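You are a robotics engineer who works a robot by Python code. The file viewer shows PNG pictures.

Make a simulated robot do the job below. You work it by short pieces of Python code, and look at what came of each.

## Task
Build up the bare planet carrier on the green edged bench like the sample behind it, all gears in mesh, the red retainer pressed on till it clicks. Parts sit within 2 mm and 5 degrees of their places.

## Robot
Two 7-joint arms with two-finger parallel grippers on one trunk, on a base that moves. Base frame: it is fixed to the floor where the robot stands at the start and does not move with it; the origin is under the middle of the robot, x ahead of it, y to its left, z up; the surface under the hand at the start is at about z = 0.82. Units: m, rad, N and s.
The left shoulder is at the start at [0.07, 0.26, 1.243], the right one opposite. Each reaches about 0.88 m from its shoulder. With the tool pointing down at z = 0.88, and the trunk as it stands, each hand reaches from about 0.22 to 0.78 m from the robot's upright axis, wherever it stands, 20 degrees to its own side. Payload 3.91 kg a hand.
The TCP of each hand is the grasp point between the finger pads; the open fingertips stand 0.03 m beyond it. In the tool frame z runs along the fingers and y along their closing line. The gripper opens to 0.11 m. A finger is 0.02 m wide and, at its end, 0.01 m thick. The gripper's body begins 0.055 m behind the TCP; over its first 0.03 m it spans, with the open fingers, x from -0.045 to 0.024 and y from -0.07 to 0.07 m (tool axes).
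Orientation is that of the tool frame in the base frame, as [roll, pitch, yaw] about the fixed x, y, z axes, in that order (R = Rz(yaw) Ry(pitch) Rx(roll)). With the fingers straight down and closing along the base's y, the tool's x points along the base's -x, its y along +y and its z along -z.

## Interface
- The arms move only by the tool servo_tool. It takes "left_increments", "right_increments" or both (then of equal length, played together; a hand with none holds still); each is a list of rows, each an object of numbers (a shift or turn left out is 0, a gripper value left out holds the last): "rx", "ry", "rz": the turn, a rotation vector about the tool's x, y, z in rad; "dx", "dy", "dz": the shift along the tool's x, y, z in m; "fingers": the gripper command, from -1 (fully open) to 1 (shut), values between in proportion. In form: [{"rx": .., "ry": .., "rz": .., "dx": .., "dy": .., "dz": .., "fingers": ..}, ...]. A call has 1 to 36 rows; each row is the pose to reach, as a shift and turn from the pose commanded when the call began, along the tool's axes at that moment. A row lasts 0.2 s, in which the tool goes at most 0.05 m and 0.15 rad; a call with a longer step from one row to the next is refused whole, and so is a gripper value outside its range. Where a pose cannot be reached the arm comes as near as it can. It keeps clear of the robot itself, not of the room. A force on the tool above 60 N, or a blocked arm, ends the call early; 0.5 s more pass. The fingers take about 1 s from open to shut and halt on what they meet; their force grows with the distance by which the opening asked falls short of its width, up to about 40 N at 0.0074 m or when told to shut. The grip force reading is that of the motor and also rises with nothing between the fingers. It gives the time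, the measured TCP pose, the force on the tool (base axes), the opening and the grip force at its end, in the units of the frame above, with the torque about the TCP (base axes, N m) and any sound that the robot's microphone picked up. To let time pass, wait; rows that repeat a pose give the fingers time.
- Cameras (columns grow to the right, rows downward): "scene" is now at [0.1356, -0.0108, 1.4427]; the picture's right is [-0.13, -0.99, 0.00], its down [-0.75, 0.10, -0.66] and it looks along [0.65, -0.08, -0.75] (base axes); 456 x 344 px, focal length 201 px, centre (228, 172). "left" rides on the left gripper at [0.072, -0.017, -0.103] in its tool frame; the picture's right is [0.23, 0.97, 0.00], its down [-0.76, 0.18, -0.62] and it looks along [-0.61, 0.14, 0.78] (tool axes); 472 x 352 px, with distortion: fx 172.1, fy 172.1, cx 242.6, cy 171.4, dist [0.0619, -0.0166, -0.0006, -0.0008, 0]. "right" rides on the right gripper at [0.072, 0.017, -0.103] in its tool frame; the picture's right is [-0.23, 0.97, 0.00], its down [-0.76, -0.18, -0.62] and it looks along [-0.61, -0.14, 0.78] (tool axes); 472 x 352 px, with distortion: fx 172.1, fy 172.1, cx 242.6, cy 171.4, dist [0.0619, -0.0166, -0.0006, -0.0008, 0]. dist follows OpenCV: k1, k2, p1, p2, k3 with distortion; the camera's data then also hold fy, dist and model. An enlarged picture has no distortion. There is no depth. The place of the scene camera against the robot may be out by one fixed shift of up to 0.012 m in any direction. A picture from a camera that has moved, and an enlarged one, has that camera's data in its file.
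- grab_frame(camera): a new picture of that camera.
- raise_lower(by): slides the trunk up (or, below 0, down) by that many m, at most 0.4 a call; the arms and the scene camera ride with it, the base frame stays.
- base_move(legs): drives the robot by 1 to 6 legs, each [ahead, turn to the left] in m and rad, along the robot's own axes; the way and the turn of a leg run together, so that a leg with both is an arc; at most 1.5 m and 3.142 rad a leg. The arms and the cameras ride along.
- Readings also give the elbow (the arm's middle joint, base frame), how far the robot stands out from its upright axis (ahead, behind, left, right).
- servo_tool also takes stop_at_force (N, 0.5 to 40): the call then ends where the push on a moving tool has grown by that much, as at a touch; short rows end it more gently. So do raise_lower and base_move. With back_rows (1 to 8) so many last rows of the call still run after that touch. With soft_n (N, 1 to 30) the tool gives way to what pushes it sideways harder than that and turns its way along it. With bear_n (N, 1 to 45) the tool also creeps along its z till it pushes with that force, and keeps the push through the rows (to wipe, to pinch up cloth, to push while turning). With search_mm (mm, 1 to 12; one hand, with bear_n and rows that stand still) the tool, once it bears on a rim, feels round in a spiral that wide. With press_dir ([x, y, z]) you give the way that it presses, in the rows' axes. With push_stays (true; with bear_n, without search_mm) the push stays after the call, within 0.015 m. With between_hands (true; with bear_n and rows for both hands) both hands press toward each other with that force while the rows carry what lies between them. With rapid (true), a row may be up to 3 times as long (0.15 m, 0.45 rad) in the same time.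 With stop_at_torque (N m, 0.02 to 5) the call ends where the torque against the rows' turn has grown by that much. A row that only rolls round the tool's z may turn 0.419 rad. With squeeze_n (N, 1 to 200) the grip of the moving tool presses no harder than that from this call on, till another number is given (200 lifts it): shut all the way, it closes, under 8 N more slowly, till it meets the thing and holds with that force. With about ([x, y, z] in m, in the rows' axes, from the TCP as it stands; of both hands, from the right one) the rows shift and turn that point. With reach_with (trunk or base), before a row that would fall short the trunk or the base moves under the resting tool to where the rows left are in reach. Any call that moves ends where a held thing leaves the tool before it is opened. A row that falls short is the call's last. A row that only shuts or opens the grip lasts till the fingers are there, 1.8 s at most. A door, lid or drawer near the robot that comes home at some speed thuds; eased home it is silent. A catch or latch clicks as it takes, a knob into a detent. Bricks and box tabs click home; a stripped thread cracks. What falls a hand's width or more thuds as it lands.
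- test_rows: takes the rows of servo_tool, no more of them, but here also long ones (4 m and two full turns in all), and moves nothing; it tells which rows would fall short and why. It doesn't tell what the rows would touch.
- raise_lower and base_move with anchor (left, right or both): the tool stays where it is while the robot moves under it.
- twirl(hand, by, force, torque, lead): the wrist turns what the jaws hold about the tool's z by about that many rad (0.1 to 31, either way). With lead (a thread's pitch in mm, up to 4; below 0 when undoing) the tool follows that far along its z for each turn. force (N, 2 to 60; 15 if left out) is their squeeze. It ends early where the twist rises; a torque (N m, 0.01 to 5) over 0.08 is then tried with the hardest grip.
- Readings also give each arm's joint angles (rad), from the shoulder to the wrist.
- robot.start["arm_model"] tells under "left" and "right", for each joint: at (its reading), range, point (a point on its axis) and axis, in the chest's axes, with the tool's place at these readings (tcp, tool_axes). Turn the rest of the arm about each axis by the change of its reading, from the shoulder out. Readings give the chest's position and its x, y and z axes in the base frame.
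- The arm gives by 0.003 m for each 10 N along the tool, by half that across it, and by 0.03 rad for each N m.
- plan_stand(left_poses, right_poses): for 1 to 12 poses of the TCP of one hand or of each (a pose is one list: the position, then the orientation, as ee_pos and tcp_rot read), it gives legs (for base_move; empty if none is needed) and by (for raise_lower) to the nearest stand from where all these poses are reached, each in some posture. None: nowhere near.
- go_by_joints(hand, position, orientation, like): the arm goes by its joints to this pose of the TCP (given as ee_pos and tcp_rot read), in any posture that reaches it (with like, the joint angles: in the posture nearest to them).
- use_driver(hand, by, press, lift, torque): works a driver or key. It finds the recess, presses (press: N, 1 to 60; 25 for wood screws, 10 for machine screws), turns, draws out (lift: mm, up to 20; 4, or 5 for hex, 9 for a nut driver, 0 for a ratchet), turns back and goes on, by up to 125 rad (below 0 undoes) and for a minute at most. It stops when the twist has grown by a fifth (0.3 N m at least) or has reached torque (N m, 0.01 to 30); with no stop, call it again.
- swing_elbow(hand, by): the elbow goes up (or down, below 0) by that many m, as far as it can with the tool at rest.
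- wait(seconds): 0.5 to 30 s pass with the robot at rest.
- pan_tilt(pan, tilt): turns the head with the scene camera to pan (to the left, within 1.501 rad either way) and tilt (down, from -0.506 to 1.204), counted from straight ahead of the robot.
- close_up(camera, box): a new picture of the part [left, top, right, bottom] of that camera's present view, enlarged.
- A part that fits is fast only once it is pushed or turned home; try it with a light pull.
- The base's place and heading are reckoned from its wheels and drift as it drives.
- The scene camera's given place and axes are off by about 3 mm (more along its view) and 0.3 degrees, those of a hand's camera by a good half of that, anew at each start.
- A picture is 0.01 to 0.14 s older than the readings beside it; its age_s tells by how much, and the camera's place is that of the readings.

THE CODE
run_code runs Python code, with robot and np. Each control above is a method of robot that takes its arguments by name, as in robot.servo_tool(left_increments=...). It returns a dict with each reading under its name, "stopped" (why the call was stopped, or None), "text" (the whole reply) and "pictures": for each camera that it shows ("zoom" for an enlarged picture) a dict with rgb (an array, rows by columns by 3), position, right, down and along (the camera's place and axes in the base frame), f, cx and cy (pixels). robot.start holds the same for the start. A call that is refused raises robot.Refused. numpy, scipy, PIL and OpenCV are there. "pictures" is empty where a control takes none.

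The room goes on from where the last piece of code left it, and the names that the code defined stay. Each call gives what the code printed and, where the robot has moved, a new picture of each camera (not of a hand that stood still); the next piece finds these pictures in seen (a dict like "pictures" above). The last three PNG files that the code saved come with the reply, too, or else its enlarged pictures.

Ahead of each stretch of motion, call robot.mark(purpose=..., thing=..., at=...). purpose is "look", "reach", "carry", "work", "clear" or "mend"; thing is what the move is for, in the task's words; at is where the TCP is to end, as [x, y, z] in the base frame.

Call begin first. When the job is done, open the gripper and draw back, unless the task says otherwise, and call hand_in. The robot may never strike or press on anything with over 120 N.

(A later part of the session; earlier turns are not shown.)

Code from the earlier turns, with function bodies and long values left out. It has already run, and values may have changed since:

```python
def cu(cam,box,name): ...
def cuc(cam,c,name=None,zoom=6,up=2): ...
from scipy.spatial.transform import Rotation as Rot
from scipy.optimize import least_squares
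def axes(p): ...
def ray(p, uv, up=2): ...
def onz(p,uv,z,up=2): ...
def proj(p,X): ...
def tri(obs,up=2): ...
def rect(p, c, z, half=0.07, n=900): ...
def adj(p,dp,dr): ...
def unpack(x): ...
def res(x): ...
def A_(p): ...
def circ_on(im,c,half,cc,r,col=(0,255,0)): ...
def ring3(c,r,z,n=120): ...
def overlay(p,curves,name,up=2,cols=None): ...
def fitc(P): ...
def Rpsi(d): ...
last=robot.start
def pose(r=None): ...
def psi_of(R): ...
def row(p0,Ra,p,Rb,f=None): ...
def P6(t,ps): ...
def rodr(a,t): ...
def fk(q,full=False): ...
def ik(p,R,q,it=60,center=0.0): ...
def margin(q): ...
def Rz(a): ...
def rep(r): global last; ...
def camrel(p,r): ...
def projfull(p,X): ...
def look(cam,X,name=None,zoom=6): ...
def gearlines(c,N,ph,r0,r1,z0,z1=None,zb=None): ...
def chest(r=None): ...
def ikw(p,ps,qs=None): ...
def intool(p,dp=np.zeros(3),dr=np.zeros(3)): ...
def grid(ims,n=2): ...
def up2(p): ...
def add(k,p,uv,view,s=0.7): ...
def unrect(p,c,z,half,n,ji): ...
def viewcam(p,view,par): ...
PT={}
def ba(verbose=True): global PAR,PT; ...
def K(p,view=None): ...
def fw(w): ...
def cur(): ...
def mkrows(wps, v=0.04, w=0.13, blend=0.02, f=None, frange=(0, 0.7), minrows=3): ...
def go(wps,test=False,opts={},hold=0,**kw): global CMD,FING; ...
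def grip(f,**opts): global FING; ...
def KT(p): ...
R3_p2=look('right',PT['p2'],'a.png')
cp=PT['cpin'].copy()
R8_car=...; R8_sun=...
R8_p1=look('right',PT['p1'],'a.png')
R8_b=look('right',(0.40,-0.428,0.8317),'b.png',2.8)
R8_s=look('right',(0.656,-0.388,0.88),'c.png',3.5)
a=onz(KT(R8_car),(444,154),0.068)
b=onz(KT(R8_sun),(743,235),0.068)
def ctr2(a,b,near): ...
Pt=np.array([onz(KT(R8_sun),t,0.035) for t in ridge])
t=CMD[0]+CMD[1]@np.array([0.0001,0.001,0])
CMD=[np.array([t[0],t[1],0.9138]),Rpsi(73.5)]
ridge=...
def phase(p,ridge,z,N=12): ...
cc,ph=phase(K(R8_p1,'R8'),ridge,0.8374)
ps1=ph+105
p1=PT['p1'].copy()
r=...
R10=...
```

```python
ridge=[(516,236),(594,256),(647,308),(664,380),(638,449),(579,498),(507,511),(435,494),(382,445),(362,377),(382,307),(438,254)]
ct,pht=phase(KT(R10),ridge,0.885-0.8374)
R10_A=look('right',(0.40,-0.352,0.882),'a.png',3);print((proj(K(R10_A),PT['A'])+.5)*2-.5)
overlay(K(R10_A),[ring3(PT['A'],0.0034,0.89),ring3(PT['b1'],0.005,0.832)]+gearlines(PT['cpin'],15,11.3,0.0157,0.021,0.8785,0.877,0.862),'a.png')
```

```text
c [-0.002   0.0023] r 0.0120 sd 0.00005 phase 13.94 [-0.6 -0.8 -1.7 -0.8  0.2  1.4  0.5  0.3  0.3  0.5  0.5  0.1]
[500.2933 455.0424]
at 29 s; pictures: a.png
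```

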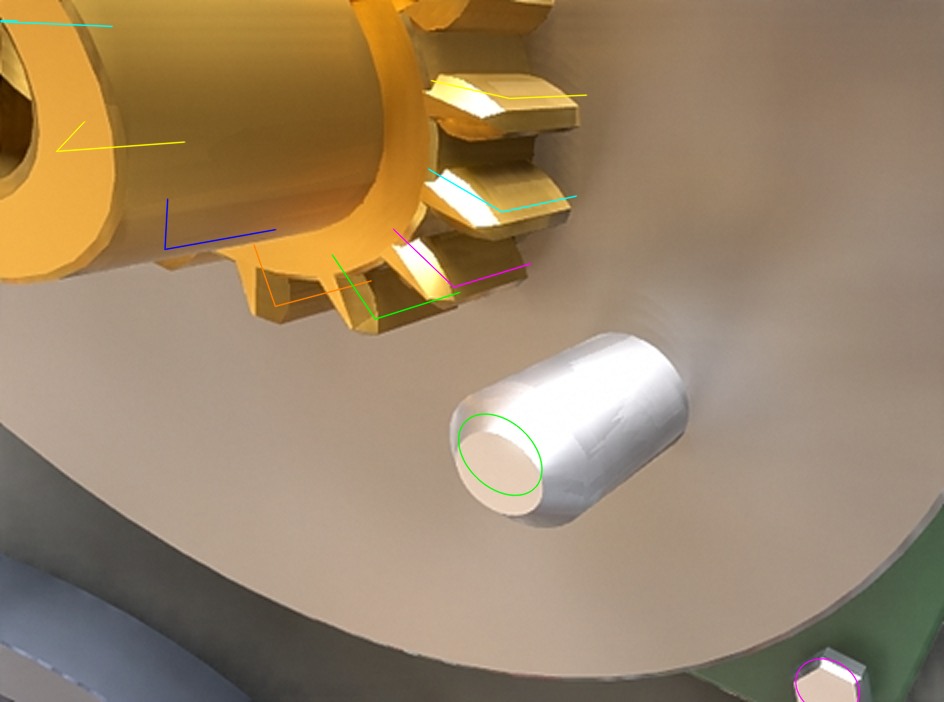

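```python
g=CMD[0]+CMD[1]@np.r_[ct,0];g[2]=0.8525;psg=ps1+0.7
r=go([([g[0],g[1],0.873],psg),(g,psg)],v=0.013,blend=0.006)
r=rep(robot.servo_tool(right_increments=[{'fingers':1.0},{'fingers':1.0}]));FING=1.0
HB=(243,147)
def hand(name=None,zoom=4.5,c=HB):
    z=cuc('right',c,name,zoom);z['cam']='R';z['r']=last;return z
R11=hand('a.png')
```

```text
t 30.3 stop None p [ 0.3227 -0.3109  0.8506] psi 116.12 tilt [-0.0043 -0.0003] F [1.1, -0.4, 0.3] M [-0.01, 0.04, 0.01] w 0.0473 g 0.1
4 rows; cam-tcp [ 0.3249 -0.3098  0.8518] err mm [ 1.6  2.6 -0.7] rot [-0.0063 -0.0014  0.0044]
["right joints allow a turn about the tool's z of: [2.269, -3.665]", 'chest position: [-0.0, 0.0007, 1.3226]']
t 31.3 stop None p [ 0.3226 -0.3111  0.8498] psi 116.12 tilt [-0.0043 -0.0003] F [-0.2, -0.7, 0.6] M [-0.01, 0.04, 0.0] w 0.0321 g 39.9
at 31 s; pictures: scene, right, a.png
```

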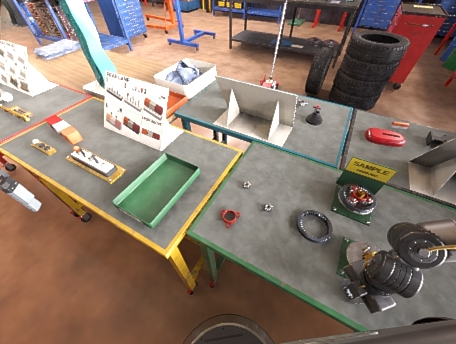

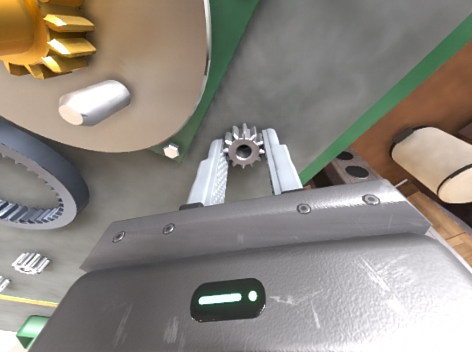

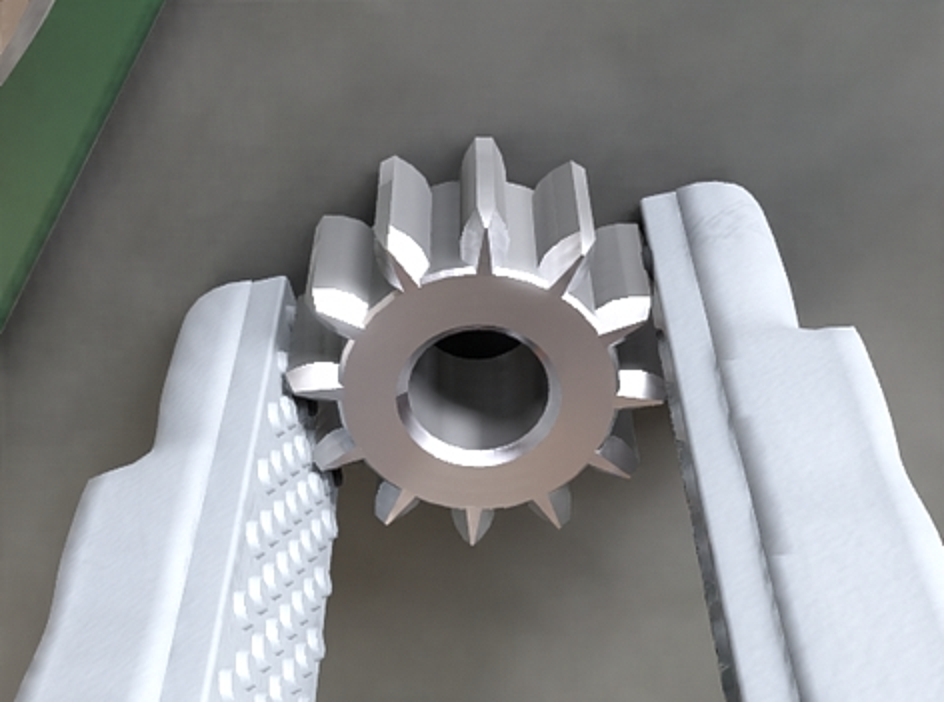

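```python
ridge=[(484,274),(553,291),(601,337),(616,401),(594,457),(540,497),(474,506),(409,491),(362,449),(342,391),(360,334),(413,290)]
for z in (0.013,0.014,0.015): phase(KT(R11),ridge,z)
def mkrows(wps,v=0.04,w=0.13,blend=0.02,f=None,frange=(0,0.7),minrows=3,ramp=(3,3)):
    p0,Ra=CMD;Q=[np.r_[p0,0,0,0]];k=v/w
    for p,R in wps:
        R=Rpsi(R) if np.isscalar(R) else R
        Q.append(np.r_[p,k*Rot.from_matrix(R@Ra.T).as_rotvec()])
    Q=np.array(Q);D=[Q[0]]
    for i in range(1,len(Q)-1):
        a,b=Q[i-1]-Q[i],Q[i+1]-Q[i];la,lb=np.linalg.norm(a),np.linalg.norm(b)
        bl=blend[i-1] if not np.isscalar(blend) else blend
        A=Q[i]+a/la*min(bl,la*(0.9 if i==1 else .5));B=Q[i]+b/lb*min(bl,lb*(0.9 if i==len(Q)-2 else .5))
        D+=[(1-t)**2*A+2*t*(1-t)*Q[i]+t*t*B for t in np.linspace(0,1,15)]
    D=np.array(D+[Q[-1]]);s=np.r_[0,np.cumsum(np.linalg.norm(np.diff(D,axis=0),axis=1))]
    n=minrows
    while True:
        sp=np.minimum(np.minimum(np.arange(1,n+1)/ramp[0],np.arange(n,0,-1)/ramp[1]),1.0);sp=sp/sp.sum()*s[-1]
        if sp.max()<=v:break
        n+=1
    ss=np.cumsum(sp);rows=[]
    for i,x in enumerate(ss):
        q=np.array([np.interp(x,s,D[:,j]) for j in range(6)]);R=Rot.from_rotvec(q[3:]/k).as_matrix()@Ra
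        ff=None if f is None else FING+(f-FING)*float(np.clip(((i+1)/n-frange[0])/(frange[1]-frange[0]),0,1))
        rows.append(row(p0,Ra,q[:3],R,ff))
    return rows,[q[:3],R]
A=PT['A'].copy()
robot.mark(purpose='carry',thing='planet gear',at=[A[0],A[1],0.893])
r=go([([g[0],g[1],0.925],psg+3),([A[0]-0.03,A[1]+0.02,0.944],128),([A[0]-0.001,A[1]+0.001,0.944],131.3),([A[0]-0.001,A[1]+0.001,0.934],131.3)],v=0.022,blend=[0.022,0.02,0.012],ramp=(5,4))
if r and not r['stopped']:
    R12=hand('a.png',3.2,(243,125));S12=look('scene',A,'b.png',6)
```

```text
c [0.0029 0.0002] r 0.0118 sd 0.00009 phase 14.89 [-0.6 -1.7 -2.1  0.2 -0.1  0.9  0.6  0.9  0.9  1.3 -0.1 -0.1]
c [0.0022 0.    ] r 0.0119 sd 0.00009 phase 14.89 [-0.6 -1.7 -2.1  0.2 -0.1  0.9  0.6  0.9  0.9  1.3 -0.1 -0.1]
c [ 0.0016 -0.0001] r 0.0120 sd 0.00009 phase 14.89 [-0.6 -1.7 -2.1  0.2 -0.1  0.9  0.6  0.9  0.9  1.3 -0.1 -0.1]
t 34.3 stop None p [ 0.3965 -0.3449  0.9333] psi 131.47 tilt [-0.0018  0.0005] F [-0.1, 0.8, -0.9] M [-0.01, -0.03, 0.04] w 0.0321 g 39.7
12 rows; cam-tcp [ 0.3975 -0.3429  0.9348] err mm [1.5 2.2 0.8] rot [-0.0044  0.0015  0.0032]
["right joints allow a turn about the tool's z of: [2.443, -3.316]", 'chest position: [-0.0001, 0.0006, 1.3226]']
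at 34 s; pictures: scene, right, a.png, b.png
```

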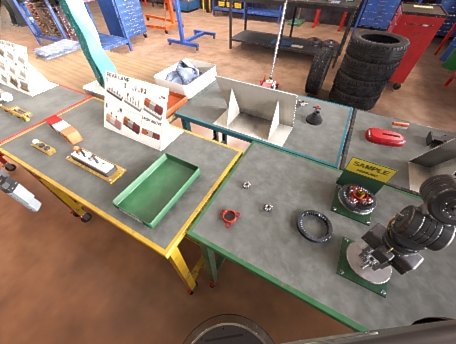

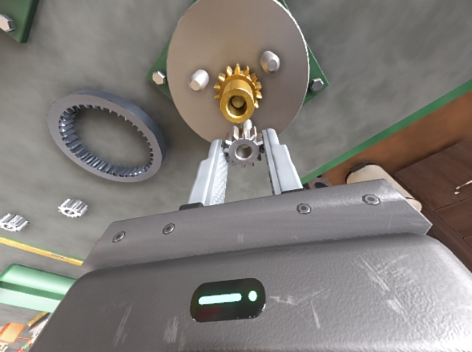

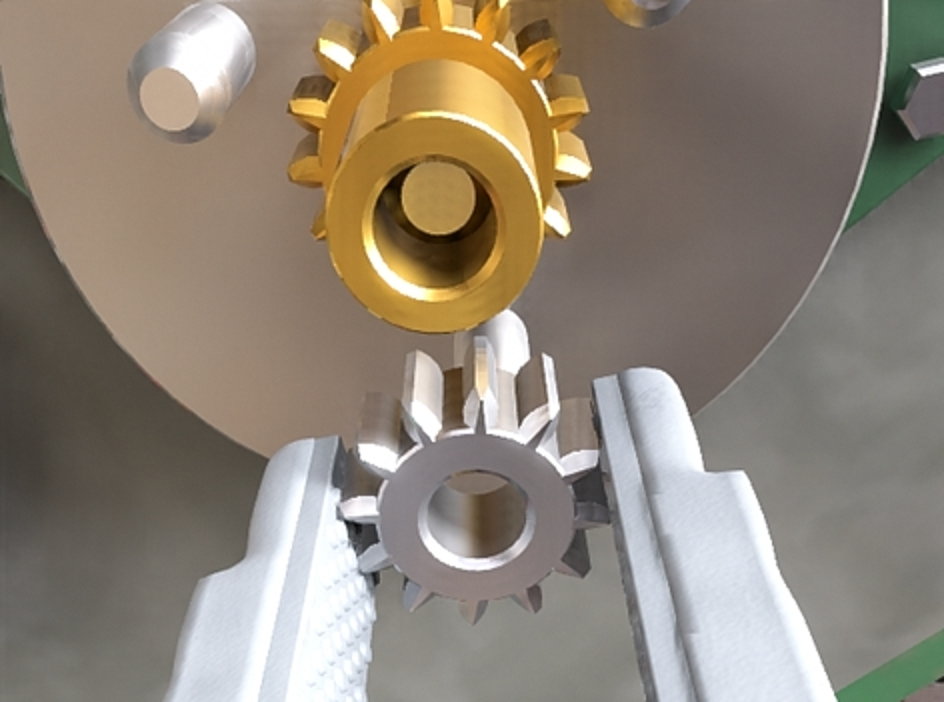

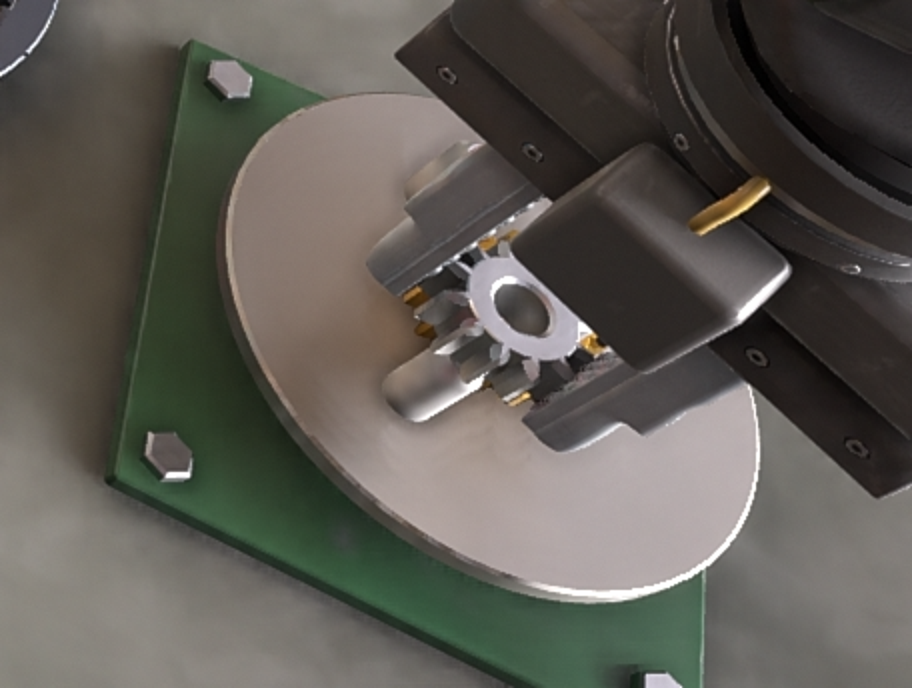

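```python
R12b=hand('a.png',4.3,(235,85))
R12_ring=look('right',(0.529,-0.228,0.837),'b.png',3.3)
print([(proj(K(R12b),PT[k])+.5)*2-.5 for k in ('B','C','cpin')])
```

```text
[array([123.6402, 318.3742]), array([780.0129, 146.2412]), array([487.614 , 451.0563])]
at 34 s; pictures: a.png, b.png
```

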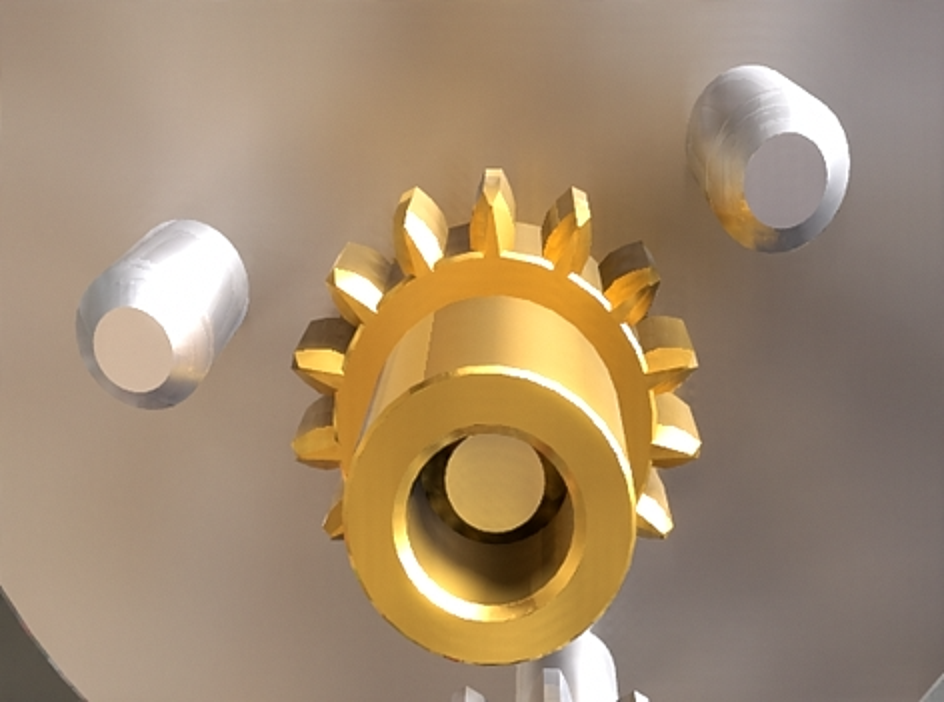

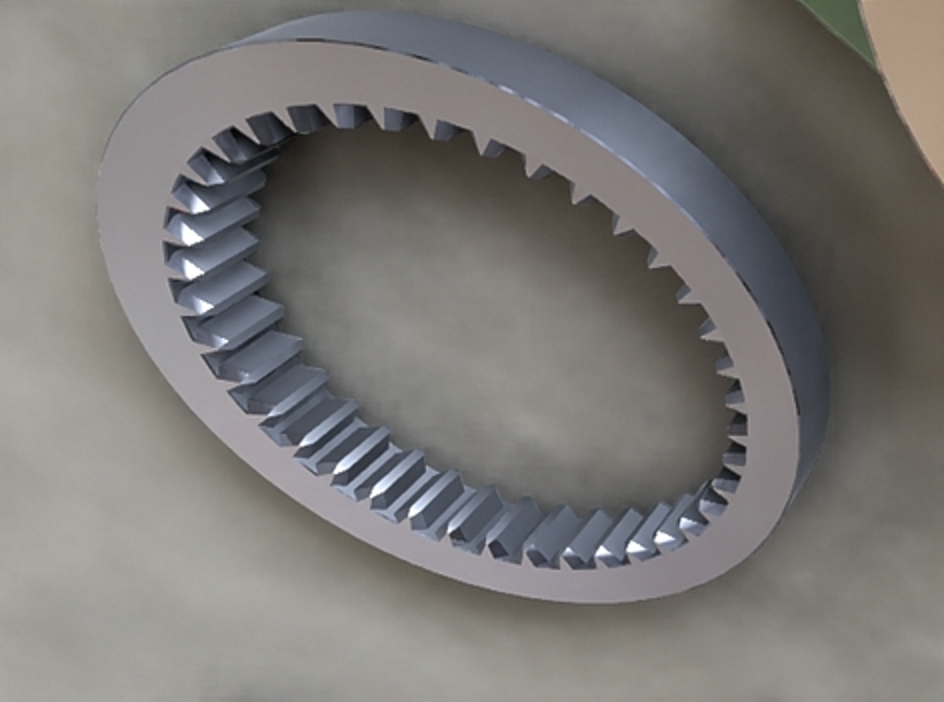

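```python
def pnp(obs,zs=0.001):
    # true TCP pose from known carrier points; orientation from the readings
    p_,R_=pose();c=cur();Rm=Rot.from_matrix([R_,c[1]]).mean().as_matrix();pm=(p_+c[0]+CMD[0])/3
    def f(x):
        R=Rot.from_rotvec(x[3:]).as_matrix()@Rm;r=[]
        for k,p,u in obs:
            X=PT[k] if isinstance(k,str) else k
            r+=list((proj(KT(p),R.T@(X-pm-x[:3]))-((np.array(u)+.5)/2-.5))/0.8)
        return np.r_[r,x[:3]/[0.003,0.003,zs],x[3:]/[0.0015,0.0015,0.003]]
    s=least_squares(f,np.zeros(6),x_scale=0.001);R=Rot.from_rotvec(s.x[3:]).as_matrix()@Rm
    print('pnp',pm+s.x[:3],'minus cmd',((pm+s.x[:3]-CMD[0])*1000).round(1),'psi %.2f'%psi_of(R),'res',s.fun.round(1));return pm+s.x[:3],R
def W(p,T):
    q=KT(p);M=T[1]@axes(q);q['position']=T[0]+T[1]@q['position'];q['right'],q['down'],q['along']=M.T;return q
T=pnp([('B',R12b,(134,350)),('C',R12b,(786,180)),('cpin',R12b,(494,482))])
sr=[(491,256),(561,268),(617,314),(648,379),(650,453),(425,272),(371,318),(341,387),(339,459)]
cs,phs=phase(W(R12b,T),sr,0.8785,15)
ridge=[(480,432),(528,445),(563,477),(574,522),(558,562),(520,591),(473,598),(427,587),(393,557),(379,515),(392,475),(430,444)]
for z in (0.014,0.015,0.016): ct,_=phase(KT(R12),ridge,z)
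ct,_=phase(KT(R12),ridge,0.015)
G=T[0]+T[1]@np.r_[ct,0.033];print(G,PT['A']-G)
print([np.degrees(np.arctan2(*(PT[k]-PT['cpin'])[1::-1])) for k in 'ABC'])
overlay(W(R12,T),[ring3(PT['A'],0.0057,0.8605),ring3(PT['A'],0.0034,0.89),ring3(G,0.006,G[2]),ring3(PT['B'],0.0057,0.8605)],'a.png')
```

```text
pnp [ 0.3992 -0.3447  0.934 ] minus cmd [ 3.1  0.4 -0. ] psi 131.45 res [-0.4  0.  -0.1  0.4  0.5 -0.5  0.8 -0.1 -0.1  0.  -0.1 -0.2]
c [ 0.4195 -0.3711] r 0.0158 sd 0.00014 phase 11.08 [-0.  -0.1 -0.2 -0.2 -1.7 -0.7 -0.4  1.4  2.1]
c [0.0023 0.    ] r 0.0119 sd 0.00008 phase 14.80 [-0.4 -2.  -2.3 -0.4 -0.5  0.8  0.6  0.7  1.1  1.9  0.2  0.3]
c [ 0.0017 -0.0001] r 0.0120 sd 0.00008 phase 14.80 [-0.4 -2.  -2.3 -0.4 -0.5  0.8  0.6  0.7  1.1  1.9  0.2  0.3]
c [ 0.0011 -0.0002] r 0.0121 sd 0.00008 phase 14.80 [-0.4 -2.  -2.3 -0.4 -0.5  0.8  0.6  0.7  1.1  1.9  0.2  0.3]
c [ 0.0017 -0.0001] r 0.0120 sd 0.00008 phase 14.80 [-0.4 -2.  -2.3 -0.4 -0.5  0.8  0.6  0.7  1.1  1.9  0.2  0.3]
[ 0.4004 -0.346   0.901 ] [-0.0033 -0.0001 -0.011 ]
[np.float64(131.5040766868362), np.float64(11.272010921866936), np.float64(-108.83301115337945)]
at 34 s; pictures: a.png
```

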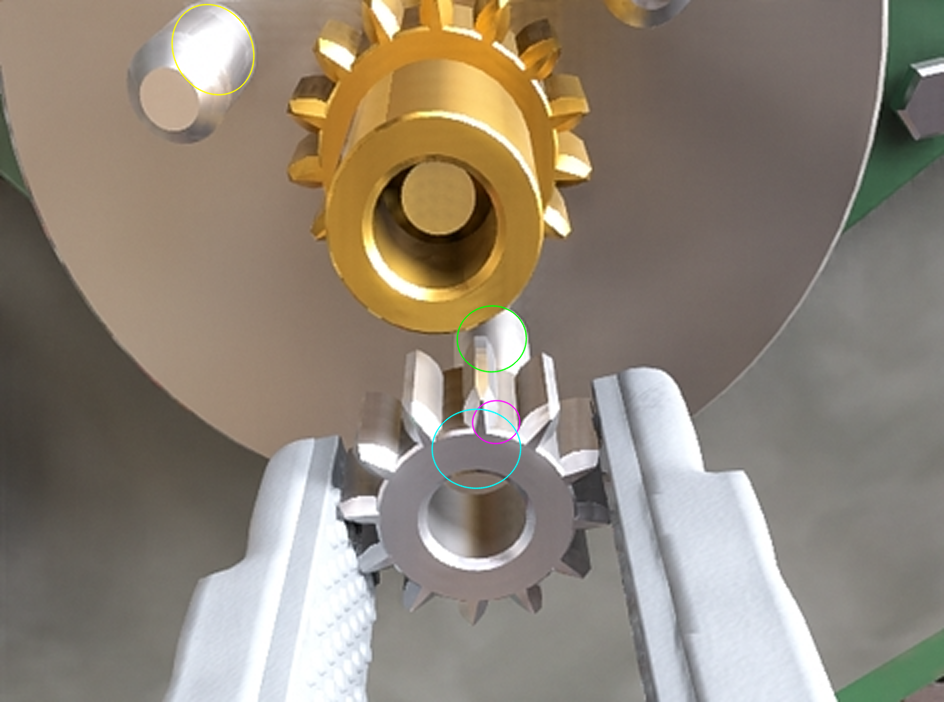

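```python
t=CMD[0]+(PT['A']-G)
r=go([([t[0],t[1],0.930],131.3),([t[0],t[1],0.8895],131.3)],v=0.004,blend=0.002,opts=dict(stop_at_force=6),ramp=(2,3))
R13=hand('a.png',2.6,(240,115))
```

```text
t 37.4 stop stopped in row 13 (right hand): the force on the tool changed by as much as was asked; the commanded pose now lies on the row's line, as far along as the tool got p [ 0.3937 -0.3444  0.8933] psi 131.47 tilt [-0.0019 -0.0024] F [2.7, -0.3, 0.0] M [-0.01, -0.02, 0.01] w 0.0321 g 40.3
13 rows; cam-tcp [ 0.3932 -0.3422  0.894 ] err mm [0.5 3.  4.5] rot [-0.004  -0.0012  0.0043]
["right joints allow a turn about the tool's z of: [2.618, -3.316]", 'chest position: [0.0002, 0.0005, 1.3225]', "stopped in row 13 (right hand): the force on the tool changed by as much as was asked; the commanded pose now lies on the row's line, as far along as the tool got"]
at 37 s; pictures: scene, right, a.png
```

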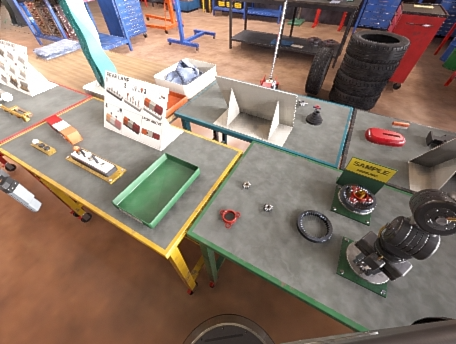

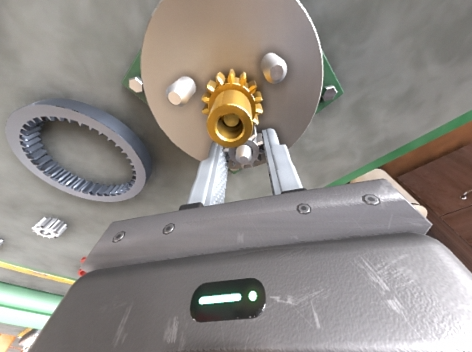

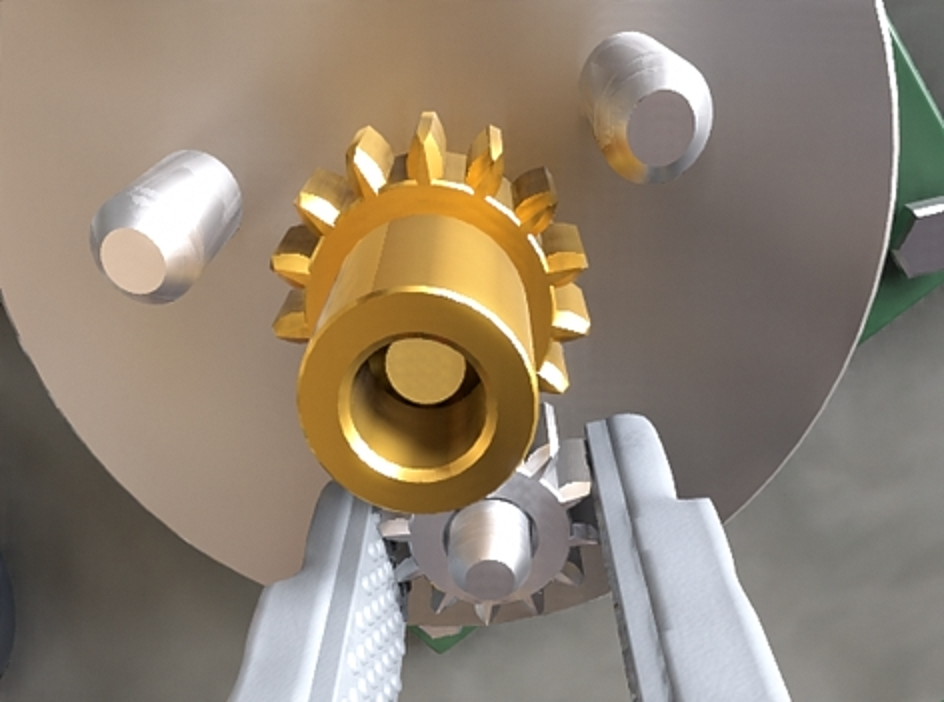

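```python
CMD=[np.array([t[0],t[1],0.8936]),Rpsi(131.3)]
ridge=[(477,246),(553,235),(625,314),(610,381),(558,444),(479,485),(406,497),(353,476),(332,426),(351,358),(403,292)]
cc,ph=phase(K(R3_p2),ridge,0.8374);ps2=ph%30+75
p2=PT['p2'].copy()
robot.mark(purpose='clear',thing='planet gear',at=[t[0],t[1],0.95])
grip(fw(0.044))
robot.mark(purpose='reach',thing='second planet gear',at=[p2[0],p2[1],0.852])
r=go([([t[0],t[1],0.962],131.3),([p2[0]-0.01,p2[1]-0.015,0.935],ps2),([p2[0],p2[1],0.885],ps2)],f=fw(0.049),frange=(0.4,0.45),blend=[0.025,0.04],v=0.04)
if r:R14=look('right',p2,'a.png',6);S14=look('scene',cp-[0,0,0.015],'b.png',6)
```

```text
c [ 0.5793 -0.0552] r 0.0122 sd 0.00018 phase -14.15 [-0.2  0.5  1.4  1.   1.7 -0.4 -1.1 -0.5 -0.2 -1.1 -1.2]
t 38.2 stop None p [ 0.392  -0.3453  0.8926] psi 131.47 tilt [-0.0019 -0.0024] F [0.2, -1.5, 0.7] M [0.01, -0.01, 0.01] w 0.0442 g 0.1
t 41.7 stop None p [ 0.5777 -0.0531  0.8807] psi 90.91 tilt [-0.003   0.0005] F [0.4, 0.3, 0.1] M [-0.02, 0.01, -0.02] w 0.0493 g 0.1
15 rows; cam-tcp [ 0.5789 -0.0546  0.8838] err mm [ 1.4  0.5 -1.2] rot [-0.0048 -0.0011  0.0022]
["right joints allow a turn about the tool's z of: [1.745, -4.538]", 'chest position: [-0.0002, 0.0009, 1.3227]']
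at 42 s; pictures: scene, right, a.png, b.png
```

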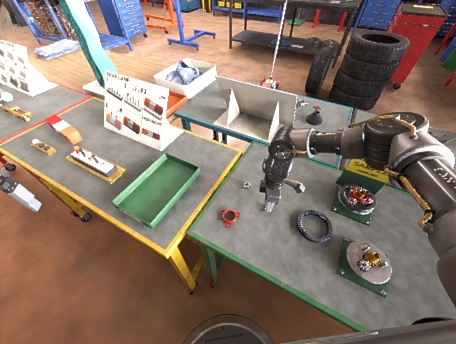

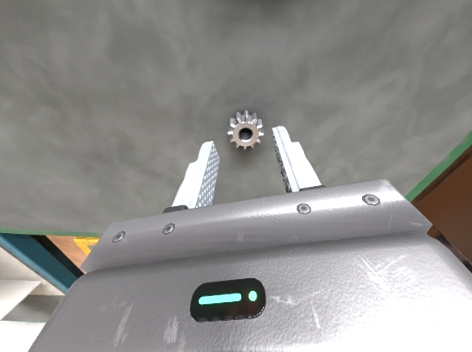

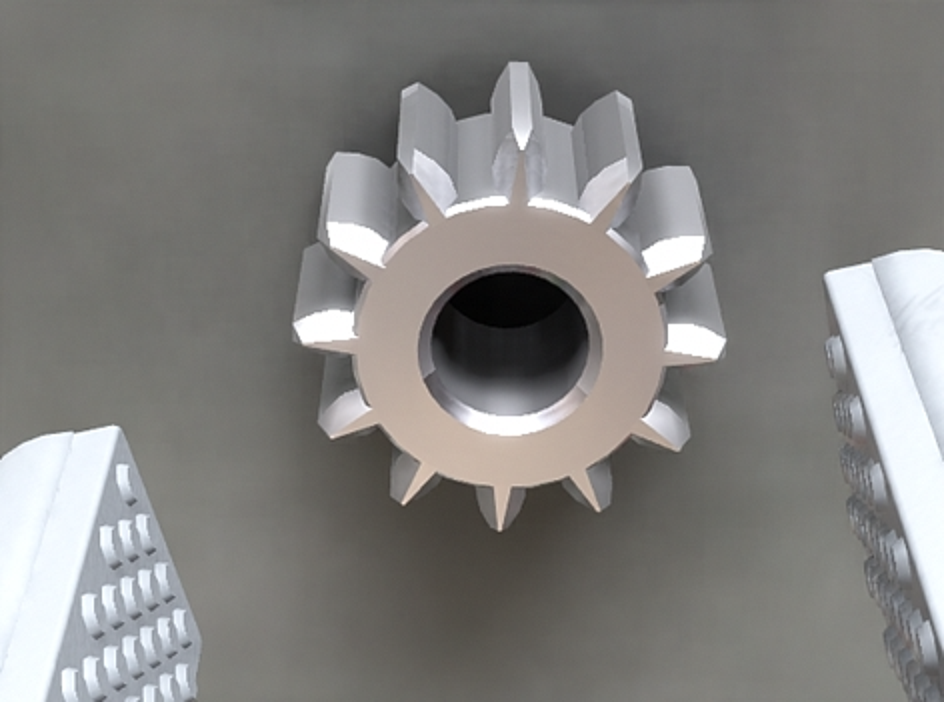

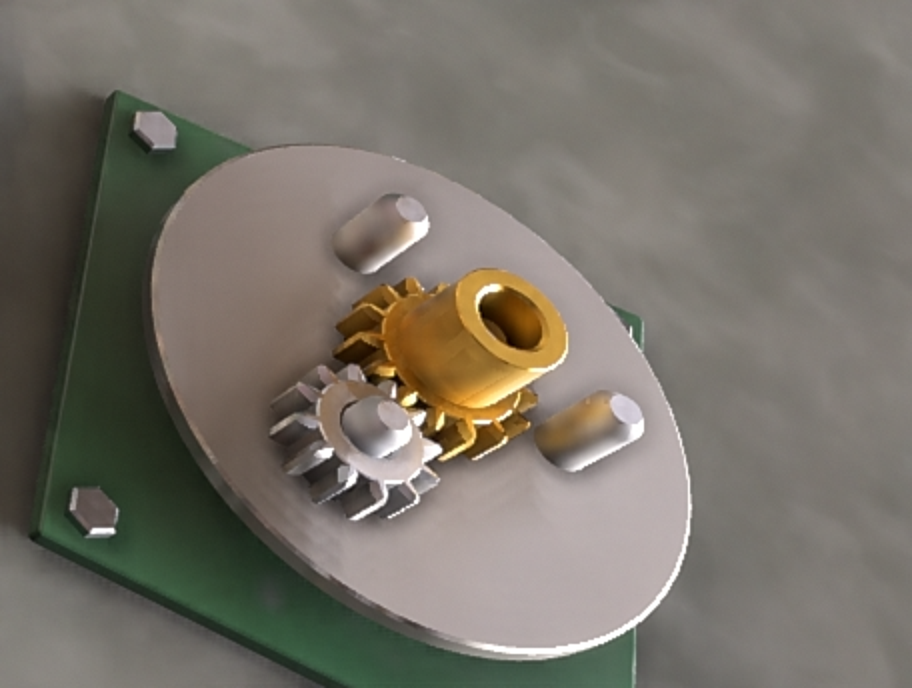

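```python
def sync(gp=0.6,gr=0.7):
    global CMD
    p_,R_=pose();c=cur();Rm=Rot.from_matrix([R_,c[1]]).mean().as_matrix()
    CMD=[CMD[0]+gp*((p_+c[0])/2-CMD[0]),Rot.from_rotvec(gr*Rot.from_matrix(Rm@CMD[1].T).as_rotvec()).as_matrix()@CMD[1]]
sync(0.7,0.9);print(CMD[0])
ridge=[(519,206),(596,228),(650,282),(665,355),(637,425),(577,474),(503,486),(430,467),(377,416),(357,346),(381,274),(441,222)]
ct,pht=phase(KT(R14),ridge,CMD[0][2]-0.8374)
g=CMD[0]+CMD[1]@np.r_[ct,0.045];g[2]=0.8525;psg=psi_of(CMD[1])+(15-pht%30)
r=go([([g[0],g[1],0.873],psg),(g,psg)],v=0.013,blend=0.006)
r=rep(robot.servo_tool(right_increments=[{'fingers':1.0},{'fingers':1.0}]));FING=1.0
R15=hand('a.png')
```

```text
[ 0.578  -0.0542  0.8831]
c [0.001  0.0018] r 0.0120 sd 0.00005 phase -14.63 [-0.3 -1.  -1.6 -1.3 -0.3  0.8  0.3  0.4  0.4  0.6  1.   1. ]
t 43.0 stop None p [ 0.5752 -0.055   0.8514] psi 90.45 tilt [0.005  0.0016] F [0.4, -0.6, -0.1] M [0.0, 0.01, -0.05] w 0.0493 g 0.0
4 rows; cam-tcp [ 0.5765 -0.0547  0.8524] err mm [ 0.2  0.7 -0.1] rot [ 0.0038  0.0015 -0.0016]
["right joints allow a turn about the tool's z of: [1.92, -4.538]", 'chest position: [-0.0001, 0.0008, 1.3226]']
t 43.9 stop None p [ 0.5754 -0.0549  0.8514] psi 90.45 tilt [0.005  0.0016] F [-0.3, -0.6, 0.7] M [-0.02, 0.0, 0.0] w 0.0319 g 39.9
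at 44 s; pictures: scene, right, a.png
```

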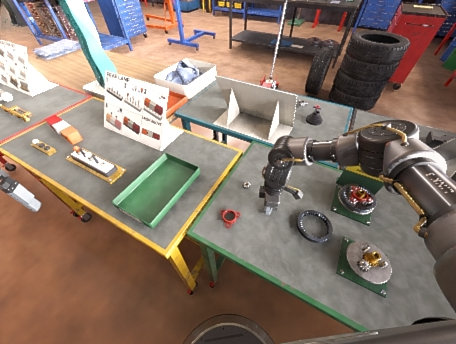

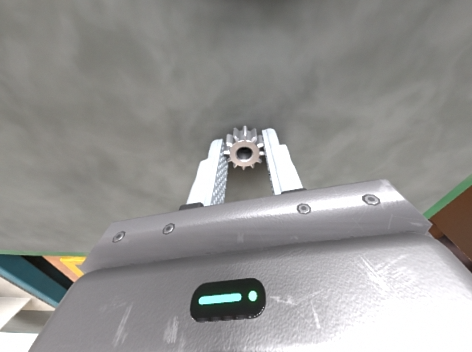

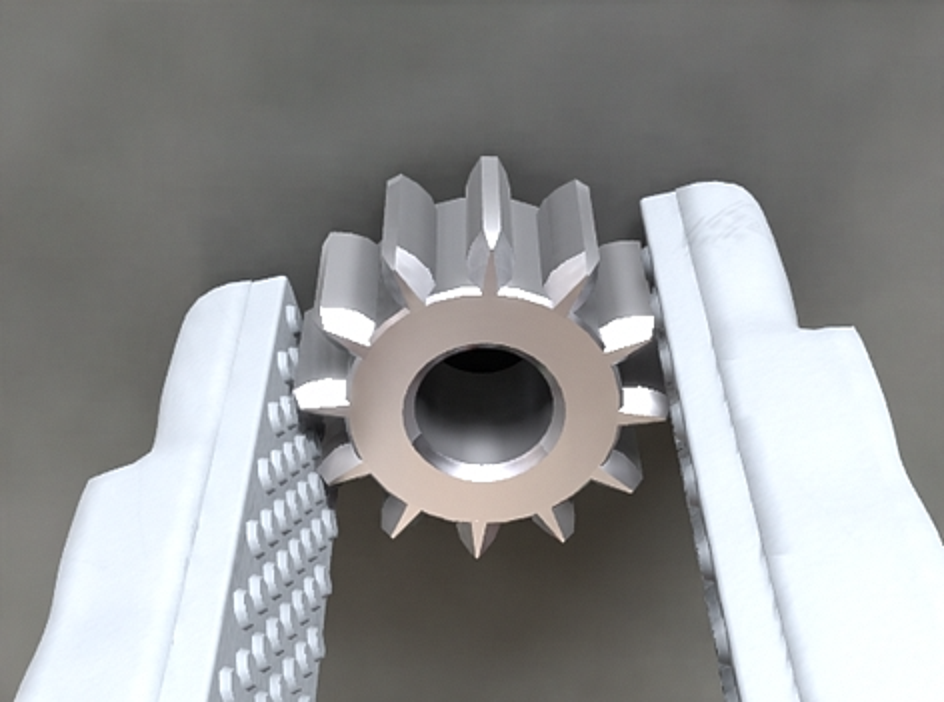

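```python
sync(0.3,0.7)
ridge=[(490,295),(558,311),(607,357),(620,419),(599,474),(545,512),(479,522),(416,508),(367,467),(349,411),(366,353),(420,310)]
ct,_=phase(KT(R15),ridge,0.015)
C=PT['C']-Rpsi(71.2)@np.r_[ct,0]
robot.mark(purpose='carry',thing='second planet gear',at=[C[0],C[1],0.893])
C=C+[-0.0012,-0.001,0]
r=go([([g[0],g[1],0.93],psg),([C[0],C[1],0.972],71.2),([C[0],C[1],0.935],71.2)],v=0.033,blend=[0.055,0.025],ramp=(6,5))
if r and not r['stopped']:
    R16=hand('a.png',3.6,(243,152));S16=look('scene',PT['C'],'b.png',6)
    print([(proj(K(R16),PT[k])+.5)*2-.5 for k in ('A','B','C','cpin','b1','b3')])
```

```text
c [-0.0003 -0.0001] r 0.0120 sd 0.00010 phase 14.79 [-0.3 -1.5 -1.3  0.3 -0.3  0.5  0.8  0.3  0.9  0.5 -0.1  0.3]
t 48.3 stop None p [ 0.4049 -0.4051  0.9349] psi 71.25 tilt [-0.0059 -0.0018] F [0.7, 0.3, -1.8] M [-0.01, 0.0, 0.0] w 0.0319 g 39.8
20 rows; cam-tcp [ 0.4059 -0.4049  0.9369] err mm [-1.3 -0.3  1.9] rot [-0.0073 -0.0005  0.0003]
["right joints allow a turn about the tool's z of: [1.745, -4.189]", 'chest position: [-0.0002, 0.0005, 1.323]']
[array([730.2541, 502.7168]), array([363.699 , 567.5292]), array([470.2472, 251.4632]), array([522.2628, 472.2364]), array([849.651 , 456.4001]), array([305.9869, 553.6113])]
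at 48 s; pictures: scene, right, a.png, b.png
```

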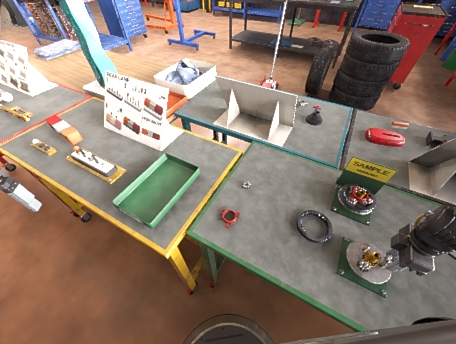

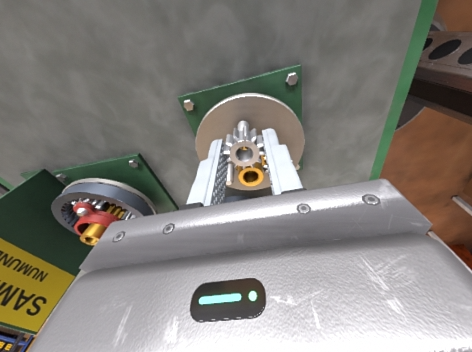

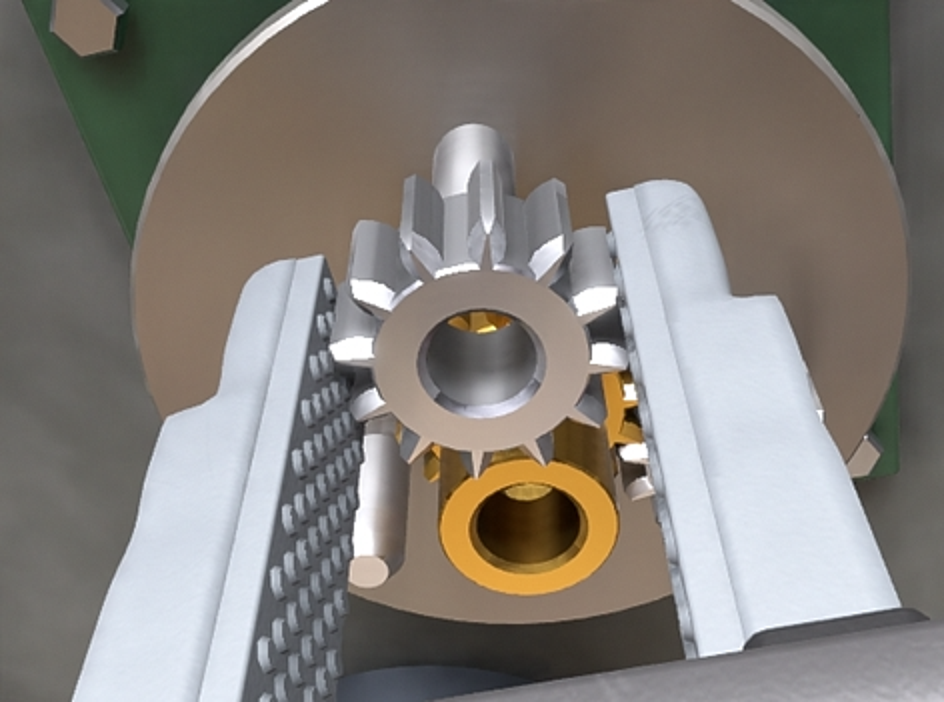

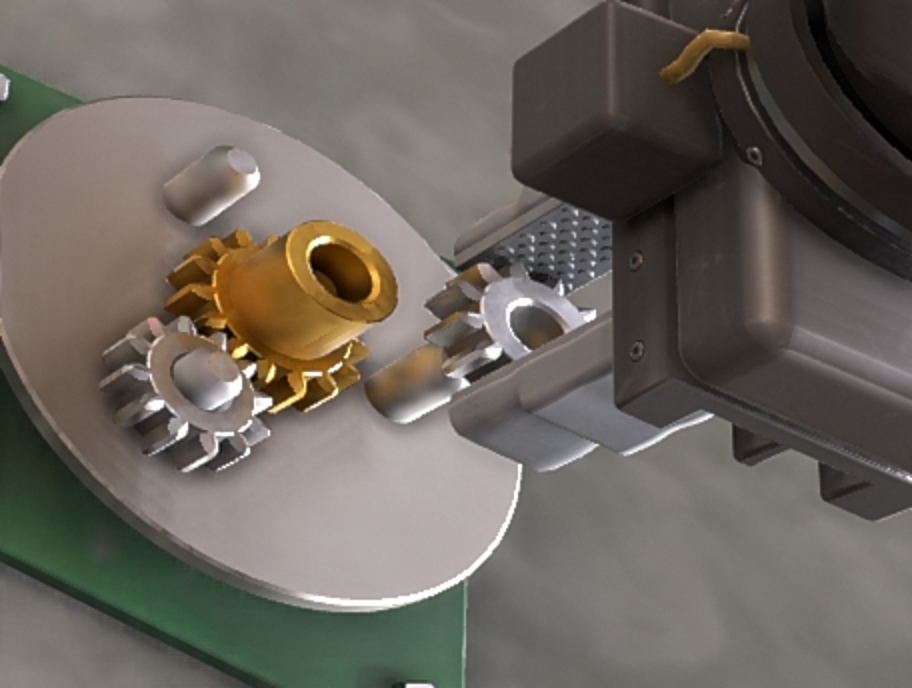

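```python
R16b=hand('b.png',3.6,(240,105))
print([(proj(K(R16b),PT[k])+.5)*2-.5 for k in ('b2','b4')])
SUNTOP=np.r_[PT['cpin'][:2],0.9068]
T=pnp([('B',R16,(368,572)),(SUNTOP,R16,(529,529))])
ridge=[(486,270),(540,284),(579,320),(590,370),(573,414),(530,443),(477,451),(427,440),(388,407),(373,364),(387,317),(430,282)]
ct,_=phase(KT(R16),ridge,0.015)
G=T[0]+T[1]@np.r_[ct,0.033];print(G,PT['C']-G)
overlay(W(R16,T),[ring3(PT['C'],0.0057,0.8605),ring3(PT['C'],0.0034,0.89),ring3(G,0.006,G[2]),ring3(PT['b4'],0.005,0.832),ring3(cp,0.0635,0.8605)],'a.png')
```

```text
[array([836.7816, 172.819 ]), array([104.1736, 352.9776])]
pnp [ 0.4063 -0.4054  0.9359] minus cmd [-0.9 -0.7  0.9] psi 71.20 res [-0.5 -0.1  0.4  0.2  0.1 -0.2  0.3 -0.  -0.  -0.2]
c [-0.0004 -0.0001] r 0.0120 sd 0.00012 phase 14.83 [-0.3 -1.4 -1.3  0.8  0.2  0.3  0.9  0.3  1.1 -0.3 -0.4  0.2]
[ 0.4066 -0.4053  0.9029] [ 0.002   0.0019 -0.013 ]
at 48 s; pictures: b.png, a.png
```

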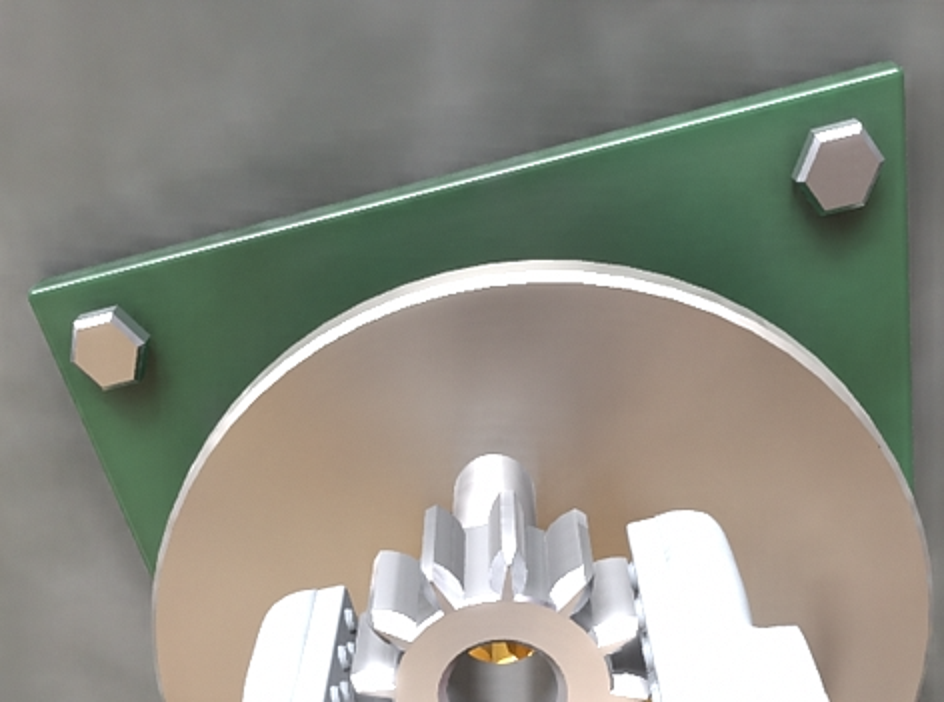

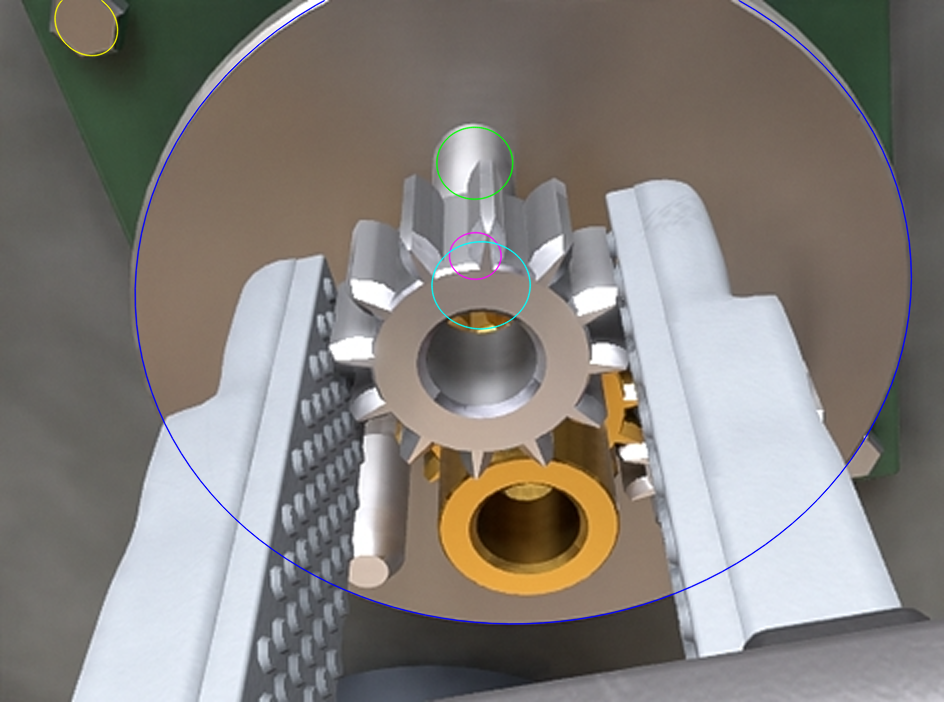

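```python
T=pnp([('B',R16,(368,572)),(SUNTOP,R16,(529,529)),('b2',R16b,(841,172)),('b4',R16b,(104,356))])
G=T[0]+T[1]@np.r_[ct,0.033];print(PT['C']-G)
t=CMD[0]+(PT['C']-G)
CMD[1]=Rot.from_rotvec([-0.002,0,0]).as_matrix()@CMD[1]
r=go([([t[0],t[1],0.930],71.2),([t[0],t[1],0.8885],71.2)],v=0.004,blend=0.002,opts=dict(stop_at_force=6),ramp=(2,3))
R17=hand('a.png',3,(243,152));S17=look('scene',PT['C'],'b.png',6)
```

```text
pnp [ 0.4063 -0.4051  0.9356] minus cmd [-0.9 -0.5  0.6] psi 71.08 res [-0.8  0.1  0.1  0.1  0.1  0.2  0.4 -0.4  0.1 -0.1  0.1  0.2  0.2 -0.9]
[ 0.002   0.0016 -0.0127]
t 51.7 stop stopped in row 14 (right hand): the force on the tool changed by as much as was asked; the commanded pose now lies on the row's line, as far along as the tool got p [ 0.4082 -0.4045  0.8937] psi 71.31 tilt [0.0034 0.0005] F [-2.6, -1.1, -0.7] M [0.01, 0.06, 0.02] w 0.0319 g 39.6
14 rows; cam-tcp [ 0.4084 -0.4036  0.895 ] err mm [-0.8 -0.6  6.5] rot [0.0028 0.0022 0.0006]
["right joints allow a turn about the tool's z of: [1.745, -4.014]", 'chest position: [-0.0018, 0.0009, 1.3232]', "stopped in row 14 (right hand): the force on the tool changed by as much as was asked; the commanded pose now lies on the row's line, as far along as the tool got"]
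at 52 s; pictures: scene, right, a.png, b.png
```

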